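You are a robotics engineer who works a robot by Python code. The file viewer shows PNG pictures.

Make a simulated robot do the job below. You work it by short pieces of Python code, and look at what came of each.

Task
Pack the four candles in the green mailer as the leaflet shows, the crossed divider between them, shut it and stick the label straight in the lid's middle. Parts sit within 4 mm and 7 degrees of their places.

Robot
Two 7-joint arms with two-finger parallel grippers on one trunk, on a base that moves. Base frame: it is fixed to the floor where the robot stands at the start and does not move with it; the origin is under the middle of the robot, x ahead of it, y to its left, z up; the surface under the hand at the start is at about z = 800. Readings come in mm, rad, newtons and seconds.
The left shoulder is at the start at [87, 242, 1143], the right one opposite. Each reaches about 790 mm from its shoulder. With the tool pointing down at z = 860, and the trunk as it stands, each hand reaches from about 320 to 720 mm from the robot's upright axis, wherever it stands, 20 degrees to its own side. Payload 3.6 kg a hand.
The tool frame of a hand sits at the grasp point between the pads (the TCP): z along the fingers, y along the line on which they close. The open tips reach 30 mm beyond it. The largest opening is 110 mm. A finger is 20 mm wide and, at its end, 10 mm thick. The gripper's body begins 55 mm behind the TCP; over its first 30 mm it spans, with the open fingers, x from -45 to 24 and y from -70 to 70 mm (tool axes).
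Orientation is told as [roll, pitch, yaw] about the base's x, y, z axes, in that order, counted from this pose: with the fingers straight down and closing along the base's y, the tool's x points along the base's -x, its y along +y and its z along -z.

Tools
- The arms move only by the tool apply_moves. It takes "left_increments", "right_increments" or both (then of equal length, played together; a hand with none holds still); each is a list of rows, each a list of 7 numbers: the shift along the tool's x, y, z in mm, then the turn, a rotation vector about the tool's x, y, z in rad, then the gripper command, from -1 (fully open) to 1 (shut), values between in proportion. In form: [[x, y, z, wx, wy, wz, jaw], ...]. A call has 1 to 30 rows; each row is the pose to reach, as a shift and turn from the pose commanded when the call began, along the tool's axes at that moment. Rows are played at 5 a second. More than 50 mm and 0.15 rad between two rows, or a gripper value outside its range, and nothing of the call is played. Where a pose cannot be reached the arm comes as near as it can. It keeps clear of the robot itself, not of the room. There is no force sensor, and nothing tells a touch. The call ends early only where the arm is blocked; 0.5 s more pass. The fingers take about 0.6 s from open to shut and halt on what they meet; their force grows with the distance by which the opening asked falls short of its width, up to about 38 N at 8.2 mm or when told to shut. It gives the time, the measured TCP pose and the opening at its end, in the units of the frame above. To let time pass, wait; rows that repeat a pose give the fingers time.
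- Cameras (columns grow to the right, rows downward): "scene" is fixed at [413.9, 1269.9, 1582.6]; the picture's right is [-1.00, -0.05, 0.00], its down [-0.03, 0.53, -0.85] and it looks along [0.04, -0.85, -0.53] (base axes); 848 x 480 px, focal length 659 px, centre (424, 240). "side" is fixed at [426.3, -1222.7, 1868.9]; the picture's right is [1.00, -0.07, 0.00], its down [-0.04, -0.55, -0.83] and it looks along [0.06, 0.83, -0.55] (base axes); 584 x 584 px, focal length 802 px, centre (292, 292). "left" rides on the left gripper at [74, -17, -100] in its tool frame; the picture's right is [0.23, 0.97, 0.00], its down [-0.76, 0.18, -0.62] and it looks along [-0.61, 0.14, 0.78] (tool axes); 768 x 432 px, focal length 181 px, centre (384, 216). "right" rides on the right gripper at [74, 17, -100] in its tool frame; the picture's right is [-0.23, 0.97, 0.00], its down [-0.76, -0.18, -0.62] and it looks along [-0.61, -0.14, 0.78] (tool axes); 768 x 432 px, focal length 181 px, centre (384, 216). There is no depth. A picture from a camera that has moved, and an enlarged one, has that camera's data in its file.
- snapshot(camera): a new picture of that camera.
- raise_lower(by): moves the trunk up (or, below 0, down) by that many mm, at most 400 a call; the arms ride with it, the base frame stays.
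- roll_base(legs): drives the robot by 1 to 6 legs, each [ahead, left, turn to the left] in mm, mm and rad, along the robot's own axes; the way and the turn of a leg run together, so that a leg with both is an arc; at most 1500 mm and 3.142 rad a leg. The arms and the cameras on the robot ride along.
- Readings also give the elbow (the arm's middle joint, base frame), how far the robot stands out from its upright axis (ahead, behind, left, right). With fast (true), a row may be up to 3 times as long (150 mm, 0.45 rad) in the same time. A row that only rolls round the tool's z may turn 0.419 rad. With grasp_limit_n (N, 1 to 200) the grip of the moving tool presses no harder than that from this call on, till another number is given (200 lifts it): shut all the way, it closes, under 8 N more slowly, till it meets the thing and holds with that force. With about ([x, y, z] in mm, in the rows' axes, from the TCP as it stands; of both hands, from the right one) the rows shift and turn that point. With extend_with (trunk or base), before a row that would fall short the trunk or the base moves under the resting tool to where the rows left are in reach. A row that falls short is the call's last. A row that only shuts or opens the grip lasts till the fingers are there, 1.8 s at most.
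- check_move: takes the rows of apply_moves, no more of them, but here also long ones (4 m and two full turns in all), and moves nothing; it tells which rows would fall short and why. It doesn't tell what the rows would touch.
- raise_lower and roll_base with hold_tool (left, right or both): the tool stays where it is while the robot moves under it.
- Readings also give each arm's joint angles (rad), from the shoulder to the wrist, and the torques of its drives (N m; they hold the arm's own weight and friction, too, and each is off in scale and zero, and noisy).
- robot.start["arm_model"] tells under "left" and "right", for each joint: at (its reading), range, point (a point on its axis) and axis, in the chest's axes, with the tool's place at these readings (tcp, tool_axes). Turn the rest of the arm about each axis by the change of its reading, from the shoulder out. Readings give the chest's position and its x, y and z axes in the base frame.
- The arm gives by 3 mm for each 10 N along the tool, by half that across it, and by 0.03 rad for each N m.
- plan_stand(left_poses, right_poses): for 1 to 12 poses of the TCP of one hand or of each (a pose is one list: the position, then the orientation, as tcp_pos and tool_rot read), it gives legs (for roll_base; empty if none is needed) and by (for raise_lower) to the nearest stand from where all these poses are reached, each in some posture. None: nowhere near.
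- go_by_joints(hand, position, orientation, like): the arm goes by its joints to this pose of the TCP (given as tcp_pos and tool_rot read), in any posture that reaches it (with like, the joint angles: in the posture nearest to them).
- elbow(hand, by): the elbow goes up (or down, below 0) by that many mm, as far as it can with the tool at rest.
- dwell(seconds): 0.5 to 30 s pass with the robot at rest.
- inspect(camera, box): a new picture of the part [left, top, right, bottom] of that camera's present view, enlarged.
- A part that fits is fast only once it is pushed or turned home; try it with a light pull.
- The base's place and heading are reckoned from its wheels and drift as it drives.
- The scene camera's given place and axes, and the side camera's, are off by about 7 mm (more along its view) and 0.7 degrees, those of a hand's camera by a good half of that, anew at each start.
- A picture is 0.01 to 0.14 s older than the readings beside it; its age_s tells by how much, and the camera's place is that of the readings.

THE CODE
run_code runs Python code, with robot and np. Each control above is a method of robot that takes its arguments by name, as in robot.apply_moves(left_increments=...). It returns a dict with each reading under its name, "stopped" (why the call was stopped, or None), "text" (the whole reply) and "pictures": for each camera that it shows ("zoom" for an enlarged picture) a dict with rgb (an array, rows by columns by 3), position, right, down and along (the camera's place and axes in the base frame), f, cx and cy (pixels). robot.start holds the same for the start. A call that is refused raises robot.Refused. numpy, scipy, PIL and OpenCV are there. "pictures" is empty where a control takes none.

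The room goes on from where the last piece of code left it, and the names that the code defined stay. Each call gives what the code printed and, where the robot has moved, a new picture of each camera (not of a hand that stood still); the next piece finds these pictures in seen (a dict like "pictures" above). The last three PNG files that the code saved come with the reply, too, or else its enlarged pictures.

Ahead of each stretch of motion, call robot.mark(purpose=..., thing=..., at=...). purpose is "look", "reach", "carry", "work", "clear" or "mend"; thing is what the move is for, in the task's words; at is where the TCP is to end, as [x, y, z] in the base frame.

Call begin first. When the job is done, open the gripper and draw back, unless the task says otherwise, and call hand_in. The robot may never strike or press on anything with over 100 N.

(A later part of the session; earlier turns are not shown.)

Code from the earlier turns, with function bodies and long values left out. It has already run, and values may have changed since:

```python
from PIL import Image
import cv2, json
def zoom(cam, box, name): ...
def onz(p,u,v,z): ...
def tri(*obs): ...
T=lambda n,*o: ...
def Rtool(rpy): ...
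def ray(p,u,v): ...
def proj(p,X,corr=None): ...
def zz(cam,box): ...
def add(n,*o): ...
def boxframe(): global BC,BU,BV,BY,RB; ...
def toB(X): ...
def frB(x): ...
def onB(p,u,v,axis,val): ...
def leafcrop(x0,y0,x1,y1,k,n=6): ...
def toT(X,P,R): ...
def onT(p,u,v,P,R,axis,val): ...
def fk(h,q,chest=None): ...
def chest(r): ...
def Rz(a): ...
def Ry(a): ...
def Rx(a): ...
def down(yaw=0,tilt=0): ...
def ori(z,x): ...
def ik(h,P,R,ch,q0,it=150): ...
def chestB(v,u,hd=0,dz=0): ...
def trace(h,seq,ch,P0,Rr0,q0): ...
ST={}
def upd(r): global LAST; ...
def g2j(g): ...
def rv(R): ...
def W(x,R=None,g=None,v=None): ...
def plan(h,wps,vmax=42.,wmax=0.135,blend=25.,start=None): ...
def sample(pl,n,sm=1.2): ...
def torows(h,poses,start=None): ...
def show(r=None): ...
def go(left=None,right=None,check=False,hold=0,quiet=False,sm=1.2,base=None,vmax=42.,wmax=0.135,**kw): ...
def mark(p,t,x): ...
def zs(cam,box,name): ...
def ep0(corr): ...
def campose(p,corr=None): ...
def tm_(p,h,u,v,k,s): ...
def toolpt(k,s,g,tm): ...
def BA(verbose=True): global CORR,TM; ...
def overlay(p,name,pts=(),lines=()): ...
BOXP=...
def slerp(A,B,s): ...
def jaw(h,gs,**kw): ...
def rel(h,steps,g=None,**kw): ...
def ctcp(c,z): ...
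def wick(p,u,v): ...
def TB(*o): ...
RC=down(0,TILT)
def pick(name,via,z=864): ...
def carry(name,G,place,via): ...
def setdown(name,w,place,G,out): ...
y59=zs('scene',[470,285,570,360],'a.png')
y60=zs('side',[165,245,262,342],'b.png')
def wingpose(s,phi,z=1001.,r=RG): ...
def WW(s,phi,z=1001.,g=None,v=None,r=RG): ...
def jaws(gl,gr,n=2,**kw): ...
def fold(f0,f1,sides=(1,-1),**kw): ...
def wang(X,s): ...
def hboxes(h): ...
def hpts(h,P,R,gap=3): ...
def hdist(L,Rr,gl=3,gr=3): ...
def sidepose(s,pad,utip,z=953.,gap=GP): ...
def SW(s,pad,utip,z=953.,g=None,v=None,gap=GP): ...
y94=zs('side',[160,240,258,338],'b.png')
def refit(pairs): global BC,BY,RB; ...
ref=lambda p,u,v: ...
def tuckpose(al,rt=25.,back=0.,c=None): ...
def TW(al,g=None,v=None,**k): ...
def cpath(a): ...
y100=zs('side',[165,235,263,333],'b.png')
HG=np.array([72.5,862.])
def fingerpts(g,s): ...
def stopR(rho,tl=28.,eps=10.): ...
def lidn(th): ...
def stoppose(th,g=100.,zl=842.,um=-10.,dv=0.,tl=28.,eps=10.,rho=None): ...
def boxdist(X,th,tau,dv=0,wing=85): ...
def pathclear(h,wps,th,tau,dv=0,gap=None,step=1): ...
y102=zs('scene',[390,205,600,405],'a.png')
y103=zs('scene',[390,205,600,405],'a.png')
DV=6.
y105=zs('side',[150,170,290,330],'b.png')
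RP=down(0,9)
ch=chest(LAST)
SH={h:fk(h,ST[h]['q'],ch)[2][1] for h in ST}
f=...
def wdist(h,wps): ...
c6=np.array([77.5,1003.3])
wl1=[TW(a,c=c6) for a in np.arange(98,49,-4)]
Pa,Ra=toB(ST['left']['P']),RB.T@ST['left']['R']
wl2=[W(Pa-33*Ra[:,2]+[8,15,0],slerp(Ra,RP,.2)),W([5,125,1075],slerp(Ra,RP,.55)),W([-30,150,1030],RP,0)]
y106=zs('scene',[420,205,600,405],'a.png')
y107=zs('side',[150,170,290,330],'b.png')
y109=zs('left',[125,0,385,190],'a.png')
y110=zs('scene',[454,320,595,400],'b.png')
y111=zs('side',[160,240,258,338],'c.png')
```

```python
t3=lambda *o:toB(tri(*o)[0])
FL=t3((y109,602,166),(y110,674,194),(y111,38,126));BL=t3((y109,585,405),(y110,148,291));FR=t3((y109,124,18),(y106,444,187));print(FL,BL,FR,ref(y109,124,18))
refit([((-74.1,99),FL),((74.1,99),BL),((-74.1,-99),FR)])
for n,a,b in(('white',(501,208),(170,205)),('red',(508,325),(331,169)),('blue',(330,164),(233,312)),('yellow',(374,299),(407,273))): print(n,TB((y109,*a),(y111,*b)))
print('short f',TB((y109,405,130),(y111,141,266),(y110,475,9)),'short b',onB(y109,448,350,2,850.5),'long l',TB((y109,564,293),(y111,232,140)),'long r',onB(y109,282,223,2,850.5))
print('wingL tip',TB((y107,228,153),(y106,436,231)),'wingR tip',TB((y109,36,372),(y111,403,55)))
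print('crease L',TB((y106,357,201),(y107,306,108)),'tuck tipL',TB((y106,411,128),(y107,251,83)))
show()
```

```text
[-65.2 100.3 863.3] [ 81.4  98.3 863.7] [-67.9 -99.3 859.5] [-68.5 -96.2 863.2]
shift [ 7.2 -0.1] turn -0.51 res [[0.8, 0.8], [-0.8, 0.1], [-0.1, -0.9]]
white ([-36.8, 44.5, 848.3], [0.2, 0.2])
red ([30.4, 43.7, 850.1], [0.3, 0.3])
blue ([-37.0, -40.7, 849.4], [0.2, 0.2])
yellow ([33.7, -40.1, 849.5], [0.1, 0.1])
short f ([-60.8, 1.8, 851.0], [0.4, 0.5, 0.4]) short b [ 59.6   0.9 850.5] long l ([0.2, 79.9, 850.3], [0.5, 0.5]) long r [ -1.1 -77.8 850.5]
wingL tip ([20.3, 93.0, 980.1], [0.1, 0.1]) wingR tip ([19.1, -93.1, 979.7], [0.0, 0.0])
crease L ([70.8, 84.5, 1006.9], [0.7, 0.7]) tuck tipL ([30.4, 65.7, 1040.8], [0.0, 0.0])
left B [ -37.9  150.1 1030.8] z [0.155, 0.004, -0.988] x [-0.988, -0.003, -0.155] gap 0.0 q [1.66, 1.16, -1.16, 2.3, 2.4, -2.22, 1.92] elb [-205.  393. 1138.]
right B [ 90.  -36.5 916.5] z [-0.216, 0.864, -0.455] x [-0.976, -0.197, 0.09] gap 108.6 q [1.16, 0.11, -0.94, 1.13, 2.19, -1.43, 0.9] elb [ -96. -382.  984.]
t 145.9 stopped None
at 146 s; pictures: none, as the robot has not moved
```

```python
def local(p,refs,pts):
    A=np.array([r[0] for r in refs],float);Bm=np.array([onB(p,*r[1],2,r[2])[:2] for r in refs])
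    a=A-A.mean(0);b=Bm-Bm.mean(0);th=np.arctan2((a[:,0]*b[:,1]-a[:,1]*b[:,0]).sum(),(a*b).sum())
    Rr=Rz(np.degrees(th))[:2,:2];t=Bm.mean(0)-Rr@A.mean(0)
    print(' frame',t,np.degrees(th).round(2),'res',(Bm-(A@Rr.T+t)).round(1).tolist())
    print('  ',{n:((onB(p,*o[:2],2,o[2])[:2]-t)@Rr).round(1).tolist() for n,o in pts.items()})
zw=849.4
print('side before');local(y60,[((-74,-99),(130,365),863.2),((74,-99),(513,285),863.2),((-72.5,-10.8),(71,249),862),((-72.5,10.8),(55,220),862)],dict(white=(133,187,zw),red=(291,153,zw),blue=(195,297,zw),yellow=(367,259,zw),sf=(98,251,850.5),ll=(191,123,850.5)))
print('side mid');local(y94,[((-74,-99),(166,384),863.2),((74,-99),(542,298),863.2),((-72.5,-10.8),(103,268),862),((-72.5,10.8),(87,239),862),((-74,99),(22,130),863.2)],dict(white=(161,209,zw),red=(318,173,zw),blue=(227,315,zw),yellow=(396,276,zw),sf=(131,271,850.5),ll=(217,144,850.5)))
print('side now');local(y111,[((-74,-99),(174,380),863.2),((-72.5,-10.8),(116,263),862),((-72.5,10.8),(100,234),862),((-74,99),(38,126),863.2)],dict(white=(170,205,zw),red=(331,169,zw),blue=(233,312,zw),yellow=(407,273,zw),sf=(141,266,850.5),ll=(232,140,850.5)))
print('scene before');local(y59,[((-74,99),(739,408),863.2),((-72.5,-10.8),(559,151),862),((-72.5,10.8),(592,200),862)],dict(white=(495,336,zw),blue=(377,139,zw),sf=(524,214,850.5)))
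print('scene now');local(y110,[((-74,99),(674,194),863.2),((74,99),(148,291),863.2)],dict(white=(454,122,zw),sf=(475,9,850.5)))
print('left now');local(y109,[((-74,99),(602,166),863.2),((74,99),(585,405),863.2),((-74,-99),(124,18),863.2),((-72.5,-10.8),(359,89),862),((-72.5,10.8),(412,106),862)],dict(white=(501,208,zw),red=(508,325,zw),blue=(330,164,zw),yellow=(374,299,zw),sf=(405,130,850.5),ll=(564,293,850.5),lr=(282,223,850.5)))
```

```text
side before
 frame [-9.4 -5. ] -0.4 res [[0.1, 1.7], [0.3, -0.3], [-0.1, -1.0], [-0.3, -0.5]]
   {'white': [-33.6, 41.7], 'red': [31.6, 42.9], 'blue': [-33.6, -42.5], 'yellow': [35.3, -41.6], 'sf': [-59.4, 0.5], 'll': [0.9, 77.7]}
side mid
 frame [-6.8  1.2] 0.8 res [[-0.7, 0.5], [0.6, 0.4], [-0.3, -0.4], [0.0, 0.4], [0.4, -0.8]]
   {'white': [-34.3, 40.5], 'red': [31.9, 42.0], 'blue': [-33.8, -42.7], 'yellow': [35.2, -42.1], 'sf': [-59.0, -0.1], 'll': [0.9, 77.4]}
side now
 frame [-1.5  0.7] -0.46 res [[-0.3, 0.7], [0.3, -0.1], [0.2, 0.8], [-0.3, -1.5]]
   {'white': [-36.3, 41.7], 'red': [31.5, 44.0], 'blue': [-35.4, -41.9], 'yellow': [35.5, -40.5], 'sf': [-59.7, 1.0], 'll': [0.5, 78.6]}
scene before
 frame [-9.6 -5.5] -0.48 res [[0.0, -0.6], [0.0, 0.2], [-0.1, 0.4]]
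   {'white': [-32.6, 42.7], 'blue': [-33.1, -42.9], 'sf': [-59.2, -0.8]}
scene now
 frame [-1.8  0. ] -0.76 res [[0.2, -0.0], [-0.2, 0.0]]
   {'white': [-35.2, 43.0], 'sf': [-59.2, -0.0]}
left now
 frame [-0.1  0.9] -0.6 res [[2.3, -1.4], [-1.7, 0.2], [0.3, 0.6], [-0.7, 0.1], [-0.3, 0.5]]
   {'white': [-37.4, 43.5], 'red': [30.8, 42.8], 'blue': [-36.2, -42.1], 'yellow': [34.3, -40.7], 'sf': [-60.3, 0.3], 'll': [-0.1, 79.0], 'lr': [-0.2, -78.7]}
at 146 s; pictures: none, as the robot has not moved
```

```python
print('after slide');local(y100,[((-74,-99),(199,400),863.2),((-72.5,-10.8),(132,286),862),((-72.5,10.8),(115,256),862),((-74,99),(47,148),863.2)],dict(white=(185,227,zw),red=(341,190,zw),blue=(253,333,zw),sf=(158,288,850.5),ll=(240,162,850.5)))
def crop(p,box,k=4): return cv2.resize(p['rgb'][box[1]:box[3],box[0]:box[2]],None,fx=k,fy=k,interpolation=cv2.INTER_CUBIC)
Image.fromarray(np.vstack([crop(y105,(90,320,380,500),3),crop(y107,(90,320,380,500),3)])).save('a.png')
Image.fromarray(np.hstack([crop(y102,(420,250,620,440),3),crop(y103,(430,250,630,440),3)])).save('b.png')
```

```text
after slide
 frame [16.6  1.3] 0.87 res [[0.1, 0.4], [-0.3, -0.9], [0.1, 0.8], [0.1, -0.3]]
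   {'white': [-35.2, 40.8], 'red': [31.5, 43.1], 'blue': [-34.8, -43.0], 'sf': [-59.2, 0.3], 'll': [0.3, 78.1]}
at 146 s; pictures: a.png, b.png
```

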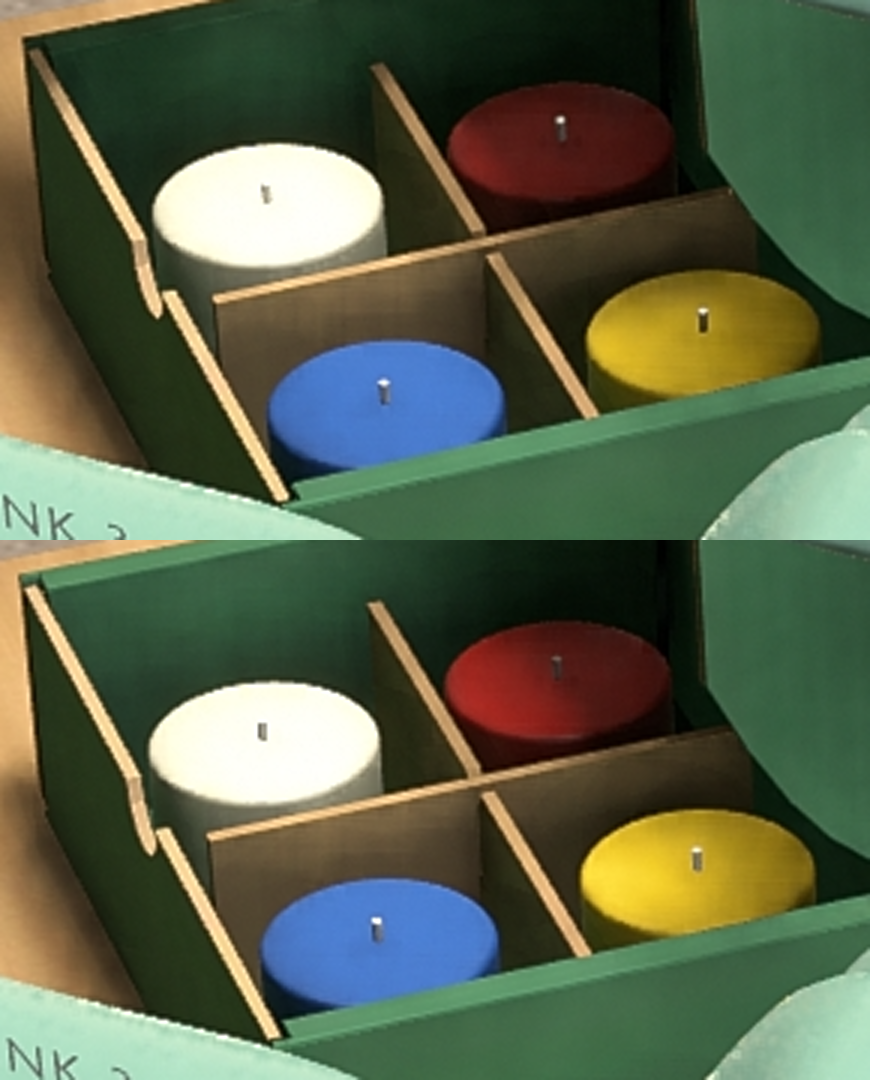

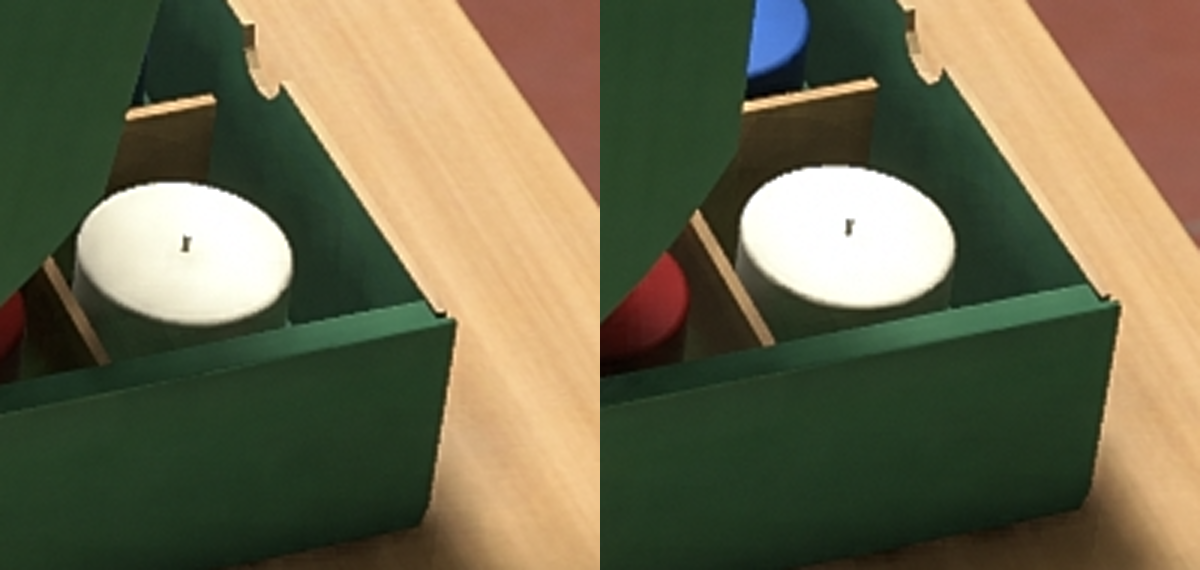

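```python
refit([((-74,99),(-74.3,99.9)),((74,99),(73.7,100.2)),((-74,-99),(-74.6,-98.1))])
cw=np.array([-36.,42.6]);cb=np.array([-35.6,-42.])
mark('mend','cream candle',[cw[0]-5,cw[1],860])
wl=[W([-50,75,960],RC,56),W([cw[0]-8,cw[1]+.5,905],RC),W([cw[0]-5.5,cw[1]+.5,886],RC,v=20)]
wdist('left',wl);pathclear('left',wl,0,50)
go(left=wl)
y112=zs('left',[300,110,470,230],'a.png')
```

```text
shift [-0.4  1. ] turn -0.01 res [[0.1, -0.1], [0.1, 0.2], [-0.2, -0.1]]
[294, 282, 273, 274, 284, 291, 294]
left {'body': [128.5, 102.1, 77.5, 49.8, 19.8, -1.2, -8.4], 'lid': [102.1, 98.4, 91.4, 86.0, 82.5, 80.0, 79.0], 'wings': [54.2, 48.7, 54.9, 38.5, 34.9, 35.5, 34.8], 'tuck': [70.4, 50.3, 46.3, 50.9, 54.0, 57.5, 60.2], 'minz': [989.0, 965.1, 940.5, 912.8, 882.8, 861.8, 854.6]}
["left joints allow a turn about the tool's z of: [5.411, -0.873]"]
left B [-40.4  42.8 886.1] z [0.21, -0.001, -0.978] x [-0.978, 0.002, -0.21] gap 55.9 q [1.26, 0.82, -1.3, 2.32, 1.75, -2.08, 2.12] elb [-145.  320. 1037.]
right B [ 90.5 -37.5 916.5] z [-0.216, 0.864, -0.455] x [-0.976, -0.197, 0.09] gap 108.6 q [1.16, 0.11, -0.94, 1.13, 2.19, -1.43, 0.9] elb [ -96. -383.  984.]
t 147.7 stopped None
at 148 s; pictures: scene, left, side, a.png
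```

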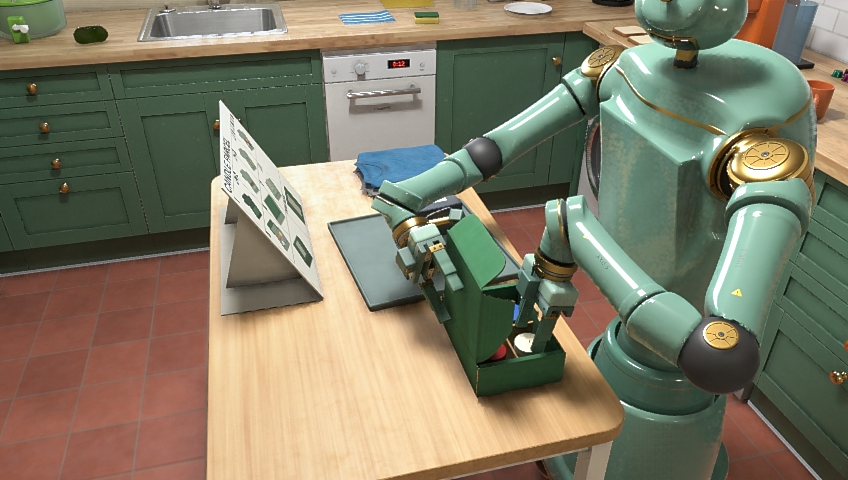

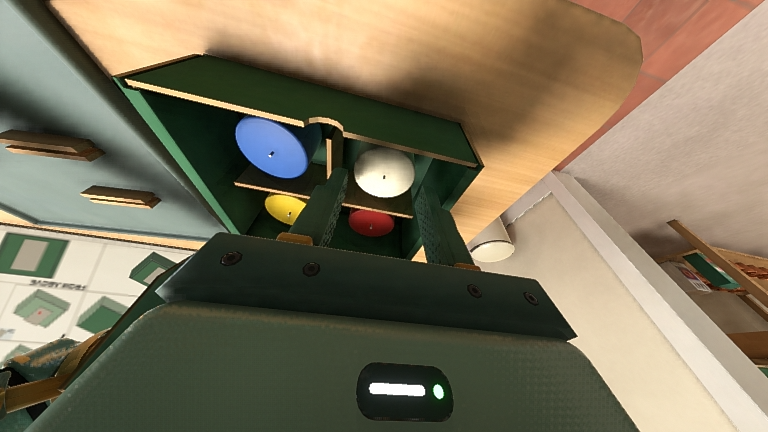

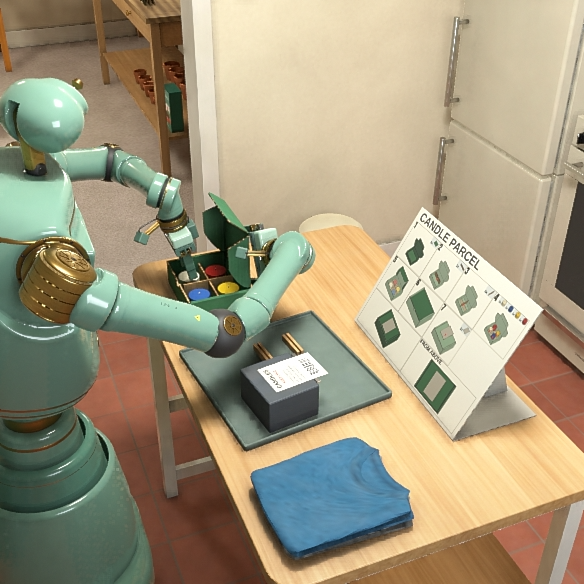

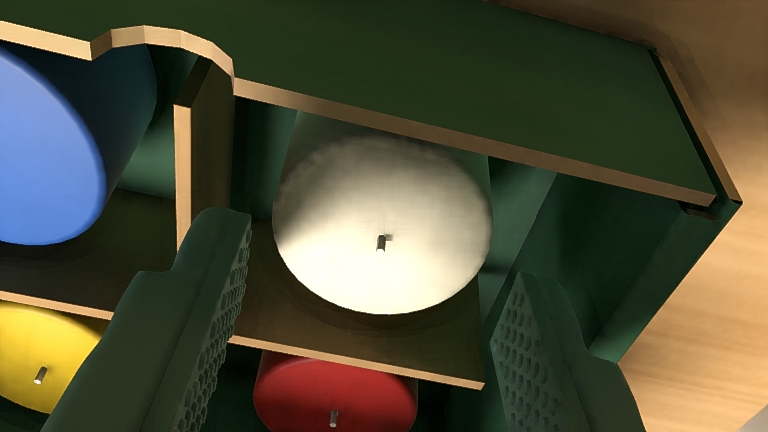

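```python
print('white',onB(y112,380,249,2,849.4),'sf',onB(y112,182,106,2,850.5),'ll',onB(y112,484,386,2,850.5),'red',onB(y112,333,424,2,849.4),'yellow',onB(y112,38,381,2,849.4))
rel('left',[[-.3,0,-9],[-.6,0,-18],[-.8,0,-25]])
jaw('left',[0],grasp_limit_n=20)
y113=zs('scene',[454,300,595,380],'b.png')
rel('left',[[0,0,2.5],[3.6,-.3,2.5],[3.6,-.3,-.3]])
y114=zs('scene',[454,300,595,380],'c.png')
```

```text
white [-35.6  41.2 849.4] sf [-59.7  -1.1 850.5] ll [  2.3  78.4 850.5] red [ 33.2  41.6 849.4] yellow [ 36.3 -44.  849.4]
left [-41.9  43.4 861.6] z [0.21, -0.001, -0.978] x [-0.978, 0.002, -0.21] gap 55.9 tau [ 9.9  1.   5.1  2.3 -0.2 -0.1  0.1] None
left gap 47.9 [-41.7  43.6 862. ] None
left [-38.2  43.4 860.7] z [0.208, -0.001, -0.978] x [-0.978, 0.002, -0.208] gap 47.9 tau [ 9.1  1.5  4.8  1.6 -0.1  0.1  0. ] None
at 151 s; pictures: scene, left, side, b.png, c.png
```

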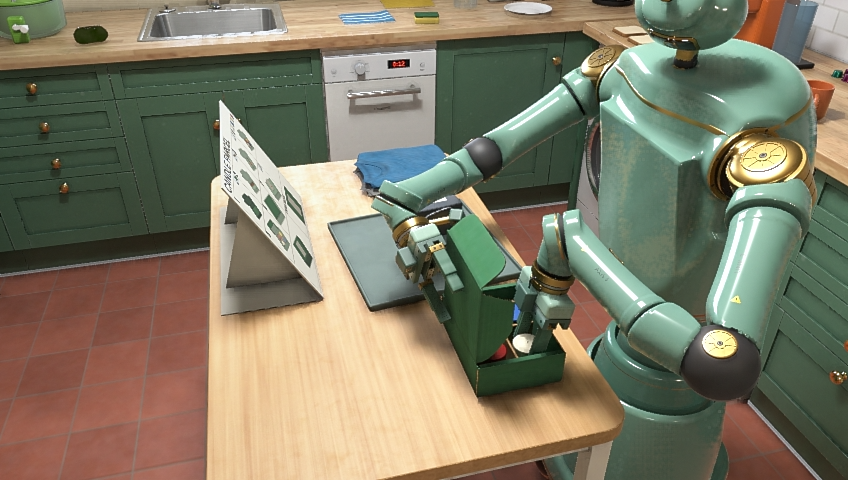

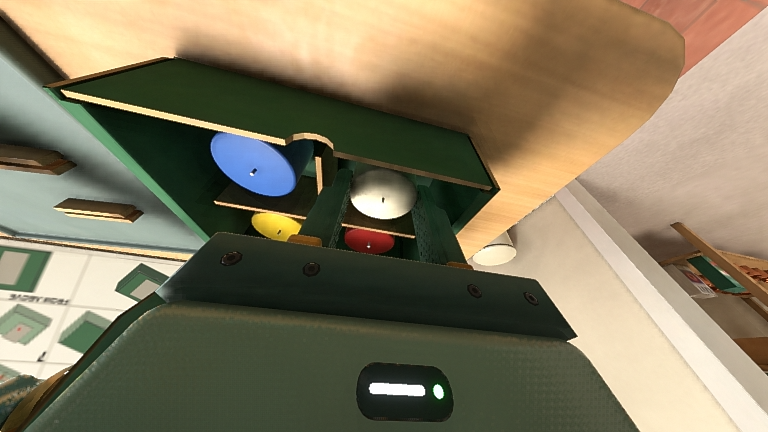

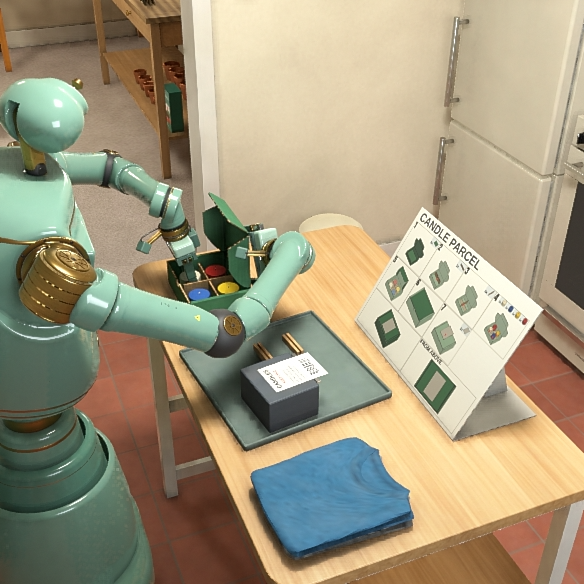

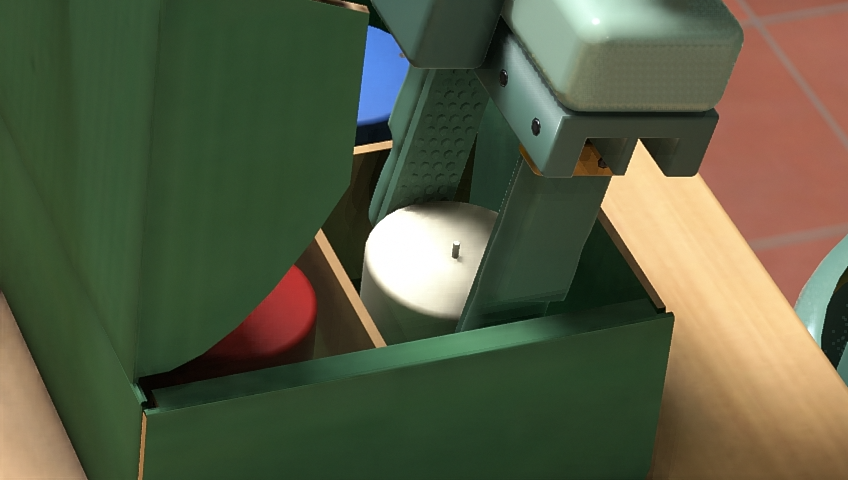

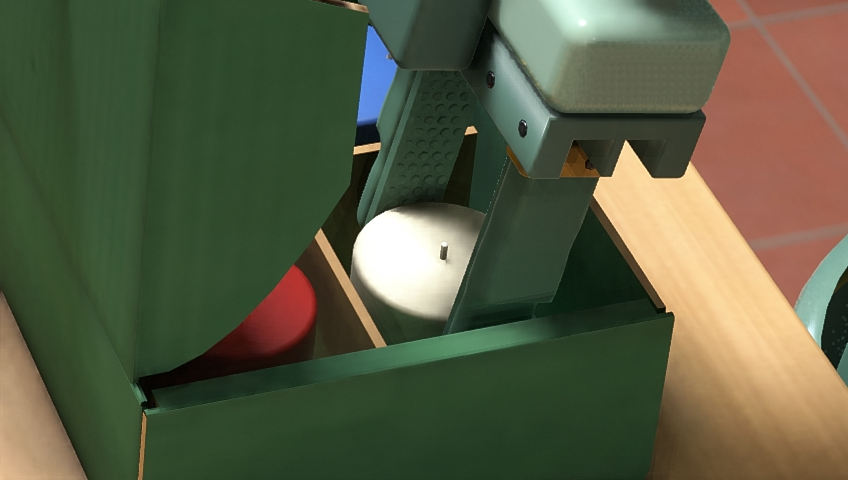

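```python
local(y114,[((-74,99),(674,314),863.2),((74,99),(148,411),863.2)],dict(white=(444,244,zw),sf=(474,129,850.5)))
y115=zs('left',[240,100,510,252],'a.png')
```

```text
frame [-1.4 -1. ] -0.74 res [[0.2, -0.0], [-0.2, 0.0]]
   {'white': [-32.2, 43.1], 'sf': [-59.0, -0.1]}
at 151 s; pictures: a.png
```

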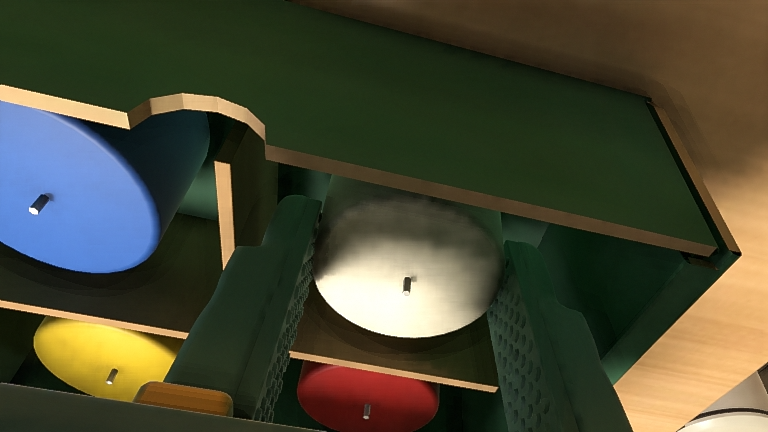

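```python
Q=Rz(-0.6)[:2,:2];refit([(p,Q@np.array(p)+[-.9,-.7]) for p in((-74,99),(74,99),(-74,-99))])
print('blue',onB(y115,33,211,2,849.4),'white',onB(y115,406,292,2,849.4),'notch',onB(y115,128,122,2,862),onB(y115,266,154,2,862),'sf',onB(y115,223,162,2,850.5))
jaw('left',[54.5])
P=toB(ST['left']['P'])
mark('mend','blue candle',[cb[0]-5,cb[1],861])
go(left=[W([P[0]-1,P[1],895],RC,v=25),W([-42,0,908]),W([-42,-42.8,902]),W([-41,-42.8,886],v=20)])
y116=zs('left',[300,110,470,230],'a.png')
```

```text
shift [-0.9 -0.7] turn -0.6 res [[0.0, 0.0], [-0.0, 0.0], [0.0, 0.0]]
blue [-34.8 -45.2 849.4] white [-32.1  42.2 849.4] notch [-72.2 -13.  862. ] [-72.    9.4 862. ] sf [-59.9  -1.5 850.5]
left gap 54.3 [-38.2  42.7 860.1] None
["left joints allow a turn about the tool's z of: [5.585, -0.698]"]
left B [-39.4 -42.  886.1] z [0.206, 0.001, -0.979] x [-0.979, -0.003, -0.206] gap 54.3 q [1.36, 0.53, -1.42, 2.2, 1.8, -2.15, 2.34] elb [ -92.  245. 1036.]
right B [ 91.8 -35.8 916.5] z [-0.225, 0.861, -0.455] x [-0.974, -0.207, 0.09] gap 108.6 q [1.16, 0.11, -0.94, 1.12, 2.19, -1.43, 0.9] elb [ -90. -382.  980.]
t 152.8 stopped None
at 153 s; pictures: scene, left, side, a.png
```

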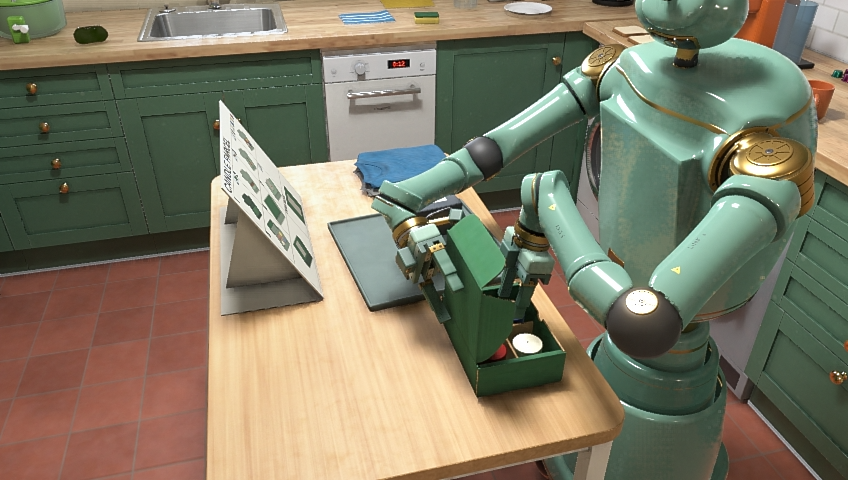

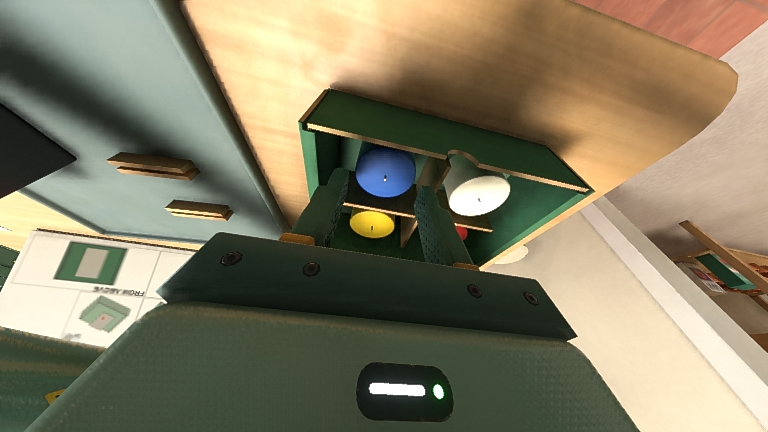

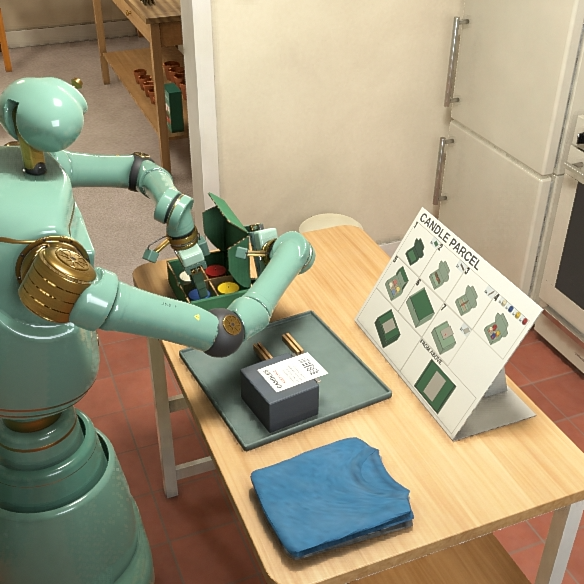

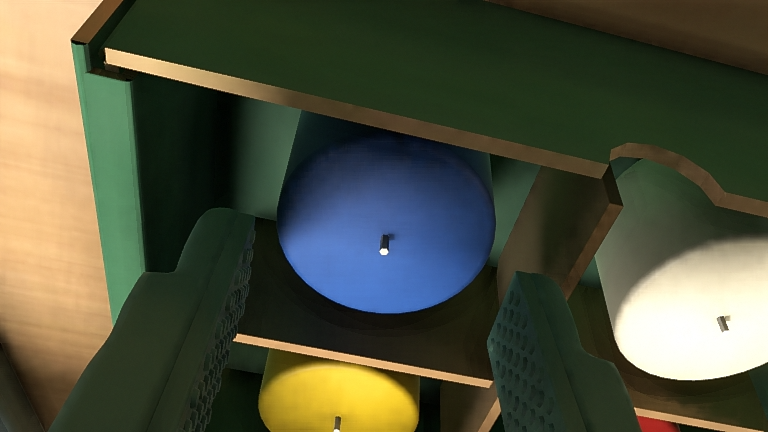

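```python
b=onB(y116,384,252,2,849.4);print('blue',b,'sf',onB(y116,615,205,2,850.5),'white',onB(y116,726,329,2,849.4),'FR',ref(y116,72,42))
du=float(np.clip(b[1]-toB(ST['left']['P'])[1],-2,0));print(du)
rel('left',[[-.5,du,-9],[-1,du,-18],[-1,du,-25]])
jaw('left',[0],grasp_limit_n=20)
rel('left',[[0,0,2.5],[3.1,0,2.5],[3.1,0,-.3]])
y117=zs('left',[240,100,510,252],'a.png')
```

```text
blue [-34.1 -43.5 849.4] sf [-58.8  -0.7 850.5] white [-32.   42.9 849.4] FR [ -73.2 -100.9  863.2]
-1.54844669362609
left [-39.1 -43.1 860.6] z [0.204, 0.001, -0.979] x [-0.979, -0.003, -0.204] gap 54.3 tau [11.9 -0.6  5.7  2.4 -0.2 -0.1  0. ] None
left gap 47.9 [-39.  -42.7 860.5] None
left [-38.6 -44.7 860.8] z [0.204, 0.0, -0.979] x [-0.979, -0.001, -0.204] gap 48.1 tau [11.5  0.   5.8  2.4 -0.2 -0.1  0.1] None
at 155 s; pictures: scene, left, side, a.png
```

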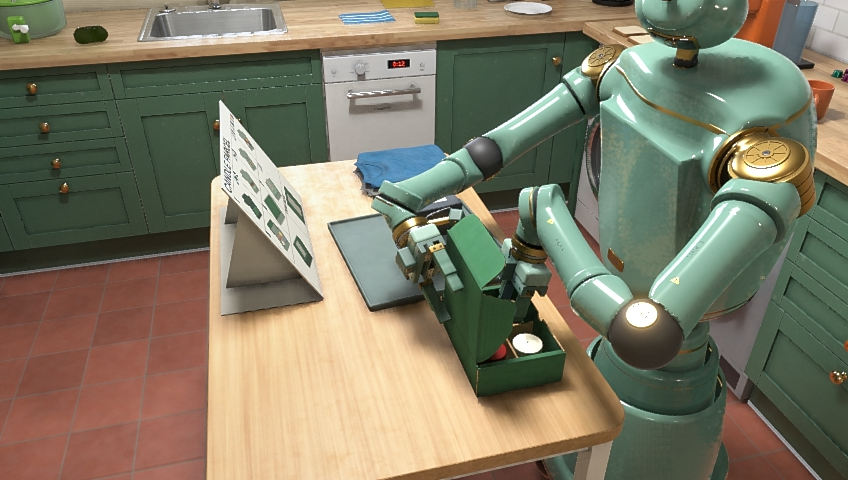

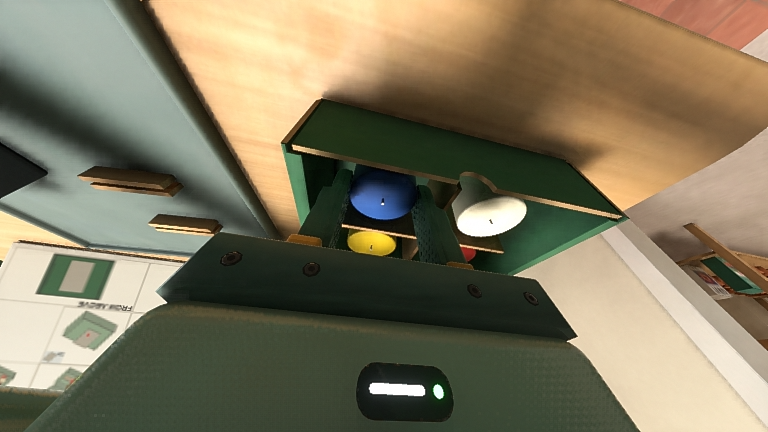

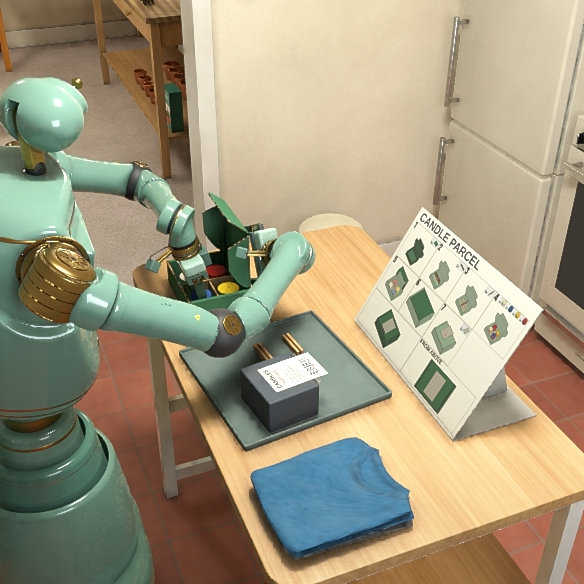

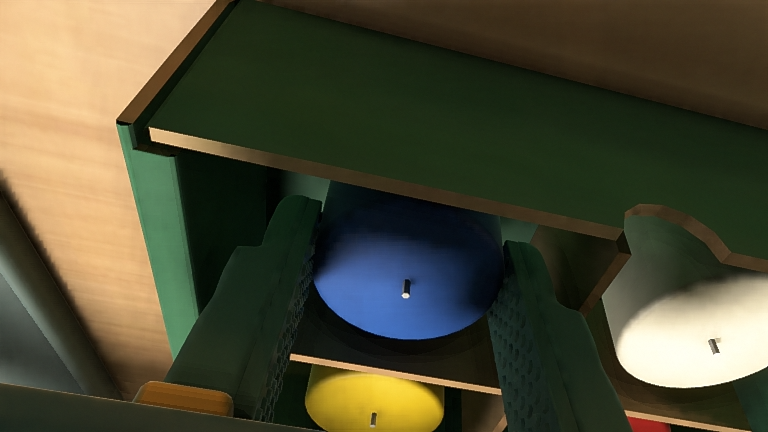

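```python
b=onB(y117,406,296,2,849.4);print('blue',b,'white',onB(y117,717,352,2,849.4),'FR',ref(y117,117,122),'sf',onB(y117,624,252,2,850.5),'yellow',onB(y117,373,426,2,849.4))
rel('left',[[0,0,2],[1.8,2,2],[1.8,2,0]])
y118=zs('left',[240,100,510,252],'a.png')
```

```text
blue [-31.9 -44.4 849.4] white [-32.6  42.9 849.4] FR [-73.7 -99.8 863.2] sf [-59.7  -0.8 850.5] yellow [ 37.  -41.7 849.4]
left [-36.9 -43.7 861. ] z [0.204, 0.001, -0.979] x [-0.979, -0.003, -0.204] gap 48.1 tau [11.3 -0.5  5.6  2.1 -0.1 -0.1  0.1] None
at 156 s; pictures: scene, side, a.png
```

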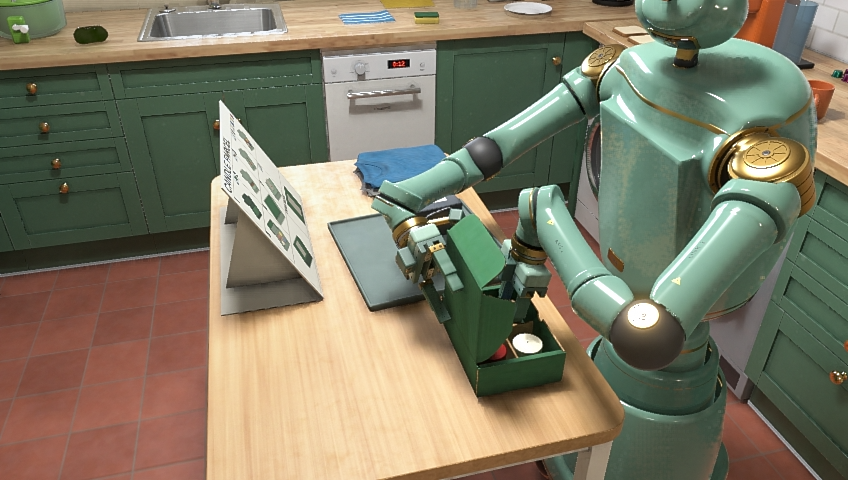

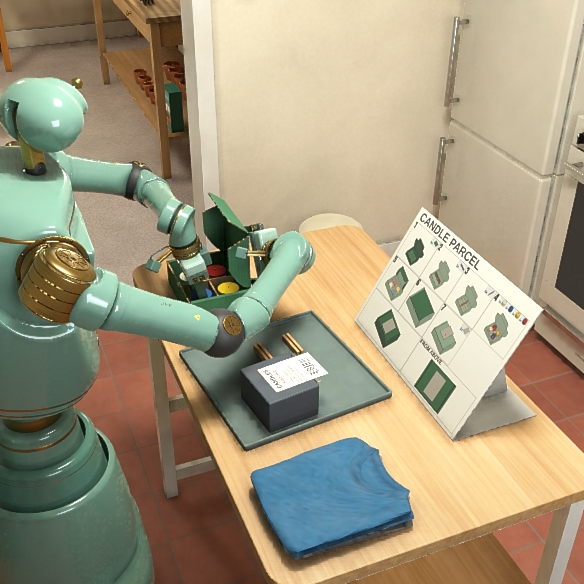

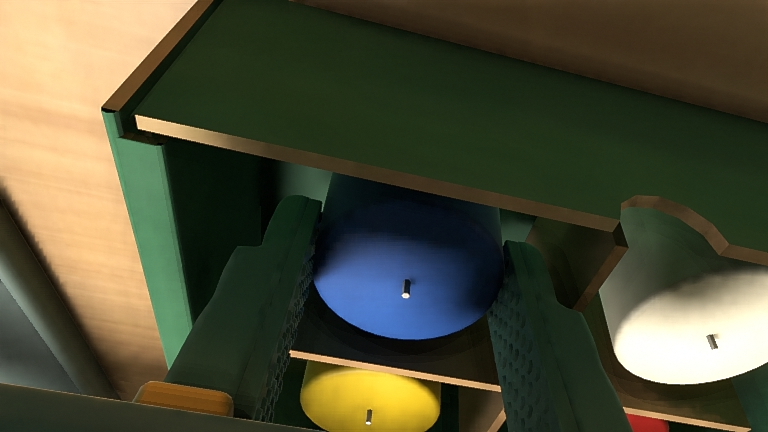

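```python
print('blue',onB(y118,406,296,2,849.4),'white',onB(y118,715,348,2,849.4),'FR',ref(y118,101,110),'sf',onB(y118,620,245,2,850.5),'yellow',onB(y118,368,423,2,849.4),'long',onB(y118,400,371,2,850.5))
y119=zs('side',[160,240,258,338],'b.png')
```

```text
blue [-30.5 -43.1 849.4] white [-32.7  42.8 849.4] FR [ -73.9 -100.8  863.2] sf [-60.1  -1.2 850.5] yellow [ 37.1 -42.4 849.4] long [  0.9 -38.2 850.5]
at 156 s; pictures: b.png
```

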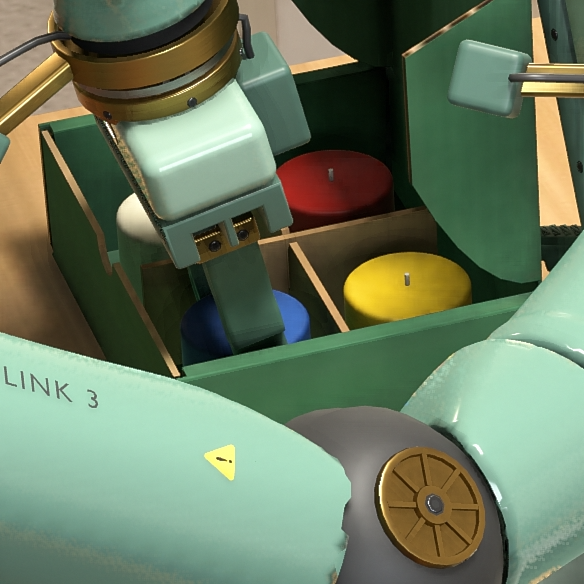

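```python
rel('left',[[-1.3,0,0.3]])
jaw('left',[54.5])
P=toB(ST['left']['P'])
mark('clear','blue candle',[-50,140,1000])
wl=[W([P[0]-1,P[1],895],RC,v=25),W([-50,-20,925]),W([-55,90,965],RP,20),W([-45,150,990],RP,0)]
wdist('left',wl);pathclear('left',wl,0,50)
go(left=wl,grasp_limit_n=200)
y120=zs('side',[160,240,258,338],'a.png')
y121=zs('left',[105,0,385,210],'b.png')
y122=zs('scene',[454,290,595,400],'c.png')
```

```text
left [-37.4 -43.  861.1] z [0.204, 0.001, -0.979] x [-0.979, -0.003, -0.204] gap 48.1 tau [11.8  0.1  5.8  2.3 -0.2 -0.1  0. ] None
left gap 54.1 [-36.9 -43.3 861.3] None
[331, 322, 301, 285, 276, 275, 282, 287]
left {'body': [-22.8, 2.2, 28.9, 45.4, 59.5, 74.1, 91.9, 104.2], 'lid': [75.0, 77.6, 85.8, 88.1, 89.9, 92.0, 96.0, 102.2], 'wings': [31.5, 36.2, 57.4, 57.6, 45.1, 52.7, 60.1, 67.8], 'tuck': [62.8, 53.9, 55.3, 53.9, 51.8, 48.6, 54.4, 64.2], 'minz': [840.2, 865.2, 891.9, 908.4, 922.5, 937.1, 952.1, 958.8]}
["left joints allow a turn about the tool's z of: [5.236, -1.222]"]
left B [-46.2 151.4 991.2] z [0.152, 0.004, -0.988] x [-0.988, -0.005, -0.152] gap 0.3 q [1.49, 1.2, -1.13, 2.35, 2.23, -2.12, 1.85] elb [-221.  394. 1118.]
right B [ 91.7 -35.8 916.4] z [-0.225, 0.861, -0.455] x [-0.974, -0.207, 0.09] gap 108.6 q [1.16, 0.11, -0.94, 1.13, 2.19, -1.43, 0.9] elb [ -90. -382.  983.]
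t 160.2 stopped None
at 160 s; pictures: scene, left, side, a.png, b.png, c.png
```

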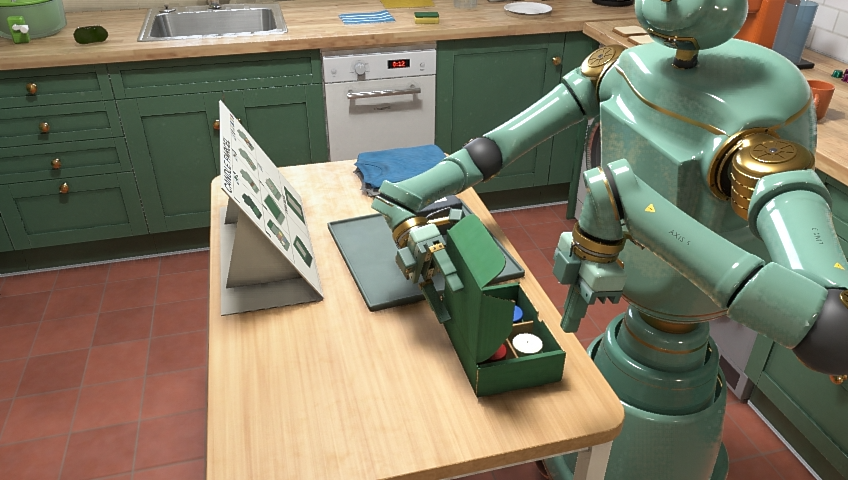

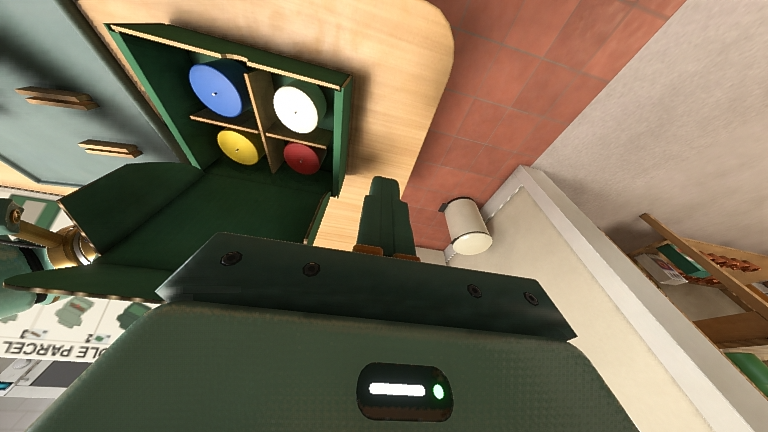

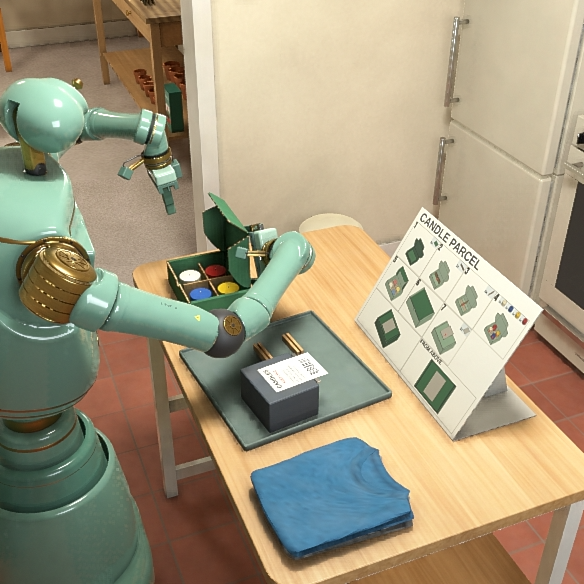

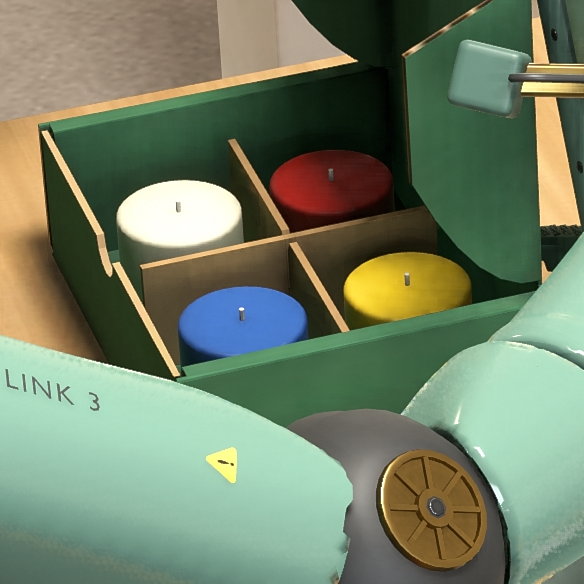

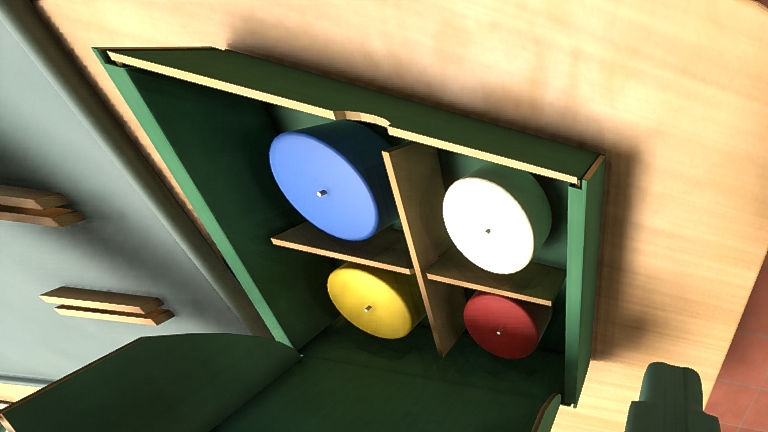

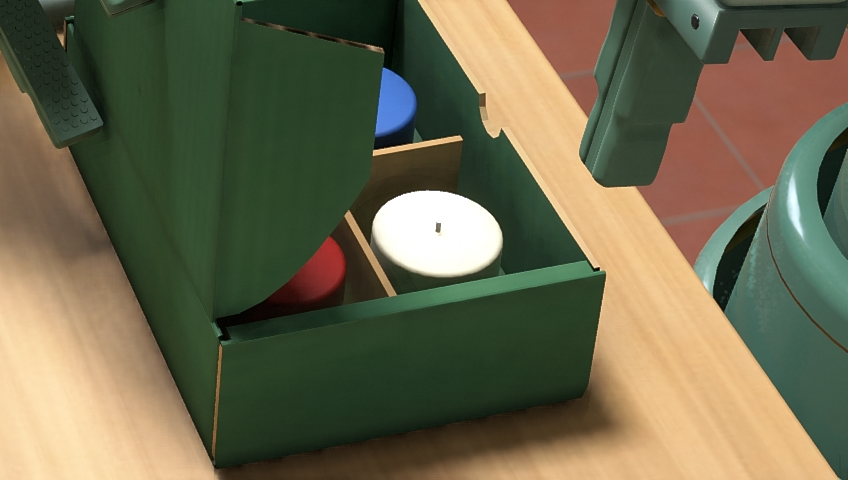

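```python
local(y120,[((-74,-99),(174,380),863.2),((-72.5,-10.8),(116,263),862),((-72.5,10.8),(100,234),862),((-74,99),(38,126),863.2)],dict(white=(178,203,zw),red=(331,169,zw),blue=(241,308,zw),yellow=(407,273,zw),sf=(141,266,850.5),ll=(232,140,850.5)))
print([TB((y121,*a),(y120,*b)) for a,b in(((488,231),(178,203)),((498,333),(331,169)),((319,194),(241,308)),((366,309),(407,273)))])
def closepose(th,h,g=108.6,cl=1.6,um=-12.,tl=27.,eps=12.):
    lo,r=fingerpts(g,-1);up,_=fingerpts(g,1);t=np.radians(th);n=lidn(th);e=np.array([-np.sin(t),0,np.cos(t)])
    best=None
    for rho in np.linspace(10,-100,441):
        R=stopR(rho,tl,eps);U=up@R.T;k=np.argmin(U@n);ref_=R@[0,g/2+5,30]
        H0=np.array([HG[0],0,HG[1]])
        P=H0+n*(1.5+r-U[k]@n)+e*(h-ref_@e);P[1]=um-(R@[0,0,30])[1]
        A=lo@R.T+P;m=(np.abs(A[:,1])<101)&(A[:,2]<866)
        if not m.any(): continue
        d=abs(A[m,0].min()-r-74-cl)
        if best is None or d<best[0]: best=(d,P,R,rho)
    return best[1:]
HH=lambda th:90-3*th/62
for th in(0,10,20,35,50,62,70,76,82,90):
    P,R,rho=closepose(th,HH(th));print(th,rho,P,'up',P+R@[0,59,30],'lo',P+R@[0,-59,30],{k:float(v) for k,v in boxdist(hpts('right',P,R,108.6),th,50).items()})
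CW=lambda th,**k:W(*closepose(th,HH(th),**k)[:2],None,9)
go(right=[CW(t) for t in range(4,91,6)],check=True)
```

```text
frame [-0.2  0.5] 0.15 res [[-0.3, 0.7], [0.3, -0.1], [0.2, 0.8], [-0.2, -1.5]]
   {'white': [-32.9, 41.9], 'red': [31.5, 44.0], 'blue': [-31.7, -40.4], 'yellow': [35.5, -40.5], 'sf': [-59.7, 1.0], 'll': [0.5, 78.6]}
[([-33.1, 44.2, 848.1], [0.3, 0.3]), ([31.0, 43.2, 850.4], [0.2, 0.2]), ([-32.1, -40.9, 850.0], [0.1, 0.1]), ([34.8, -41.0, 849.8], [0.4, 0.4])]
0 -0.75 [ 90.3 -38.2 912.4] up [ 83.5  14.6 951.7] lo [ 85.  -38.6 846.5] {'body': 1.1, 'lid': -0.4, 'wings': 5.6, 'tuck': 8.1, 'minz': 840.9}
10 -9.0 [ 82.6 -38.2 912.3] up [ 67.5  12.8 951.7] lo [ 85.6 -36.8 846.2] {'body': 1.2, 'lid': -0.5, 'wings': 11.2, 'tuck': 16.4, 'minz': 841.0}
20 -16.75 [ 74.7 -38.2 910.4] up [ 51.9  10.6 949. ] lo [ 85.2 -34.6 845.1] {'body': 0.5, 'lid': -0.6, 'wings': 15.3, 'tuck': 24.1, 'minz': 838.8}
35 -28.5 [ 64.  -38.2 904.4] up [ 30.3   6.4 939.9] lo [ 85.4 -30.4 842.3] {'body': 0.6, 'lid': -0.8, 'wings': 19.1, 'tuck': 35.1, 'minz': 834.5}
50 -39.25 [ 54.7 -38.2 894.9] up [ 12.    2.  925.7] lo [ 85.1 -26.  837.4] {'body': 0.6, 'lid': -1.0, 'wings': 17.9, 'tuck': 40.2, 'minz': 828.5}
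62 -46.5 [ 48.6 -38.2 884.6] up [  0.6  -1.3 911.4] lo [ 84.4 -22.7 831.2] {'body': 0.3, 'lid': -1.2, 'wings': 14.3, 'tuck': 43.6, 'minz': 821.7}
70 -50.75 [ 45.6 -38.2 876.7] up [ -5.2  -3.3 900.8] lo [ 84.2 -20.7 825.8] {'body': 0.5, 'lid': -1.3, 'wings': 11.3, 'tuck': 45.8, 'minz': 816.2}
76 -53.25 [ 43.8 -38.2 869.9] up [ -8.6  -4.5 892.4] lo [ 84.  -19.5 820.7] {'body': 0.4, 'lid': -1.3, 'wings': 8.3, 'tuck': 46.2, 'minz': 810.9}
82 -55.25 [ 42.5 -38.2 862.6] up [-11.1  -5.5 883.7] lo [ 83.9 -18.5 814.8] {'body': -1.8, 'lid': -1.4, 'wings': 6.0, 'tuck': 46.2, 'minz': 804.9}
90 -56.75 [ 41.5 -38.2 851.6] up [-12.9  -6.3 871.7] lo [ 83.7 -17.7 804.9] {'body': -4.4, 'lid': -1.4, 'wings': 2.7, 'tuck': 46.2, 'minz': 795.0}
12 rows: every row is in reach
at 160 s; pictures: scene, side
```

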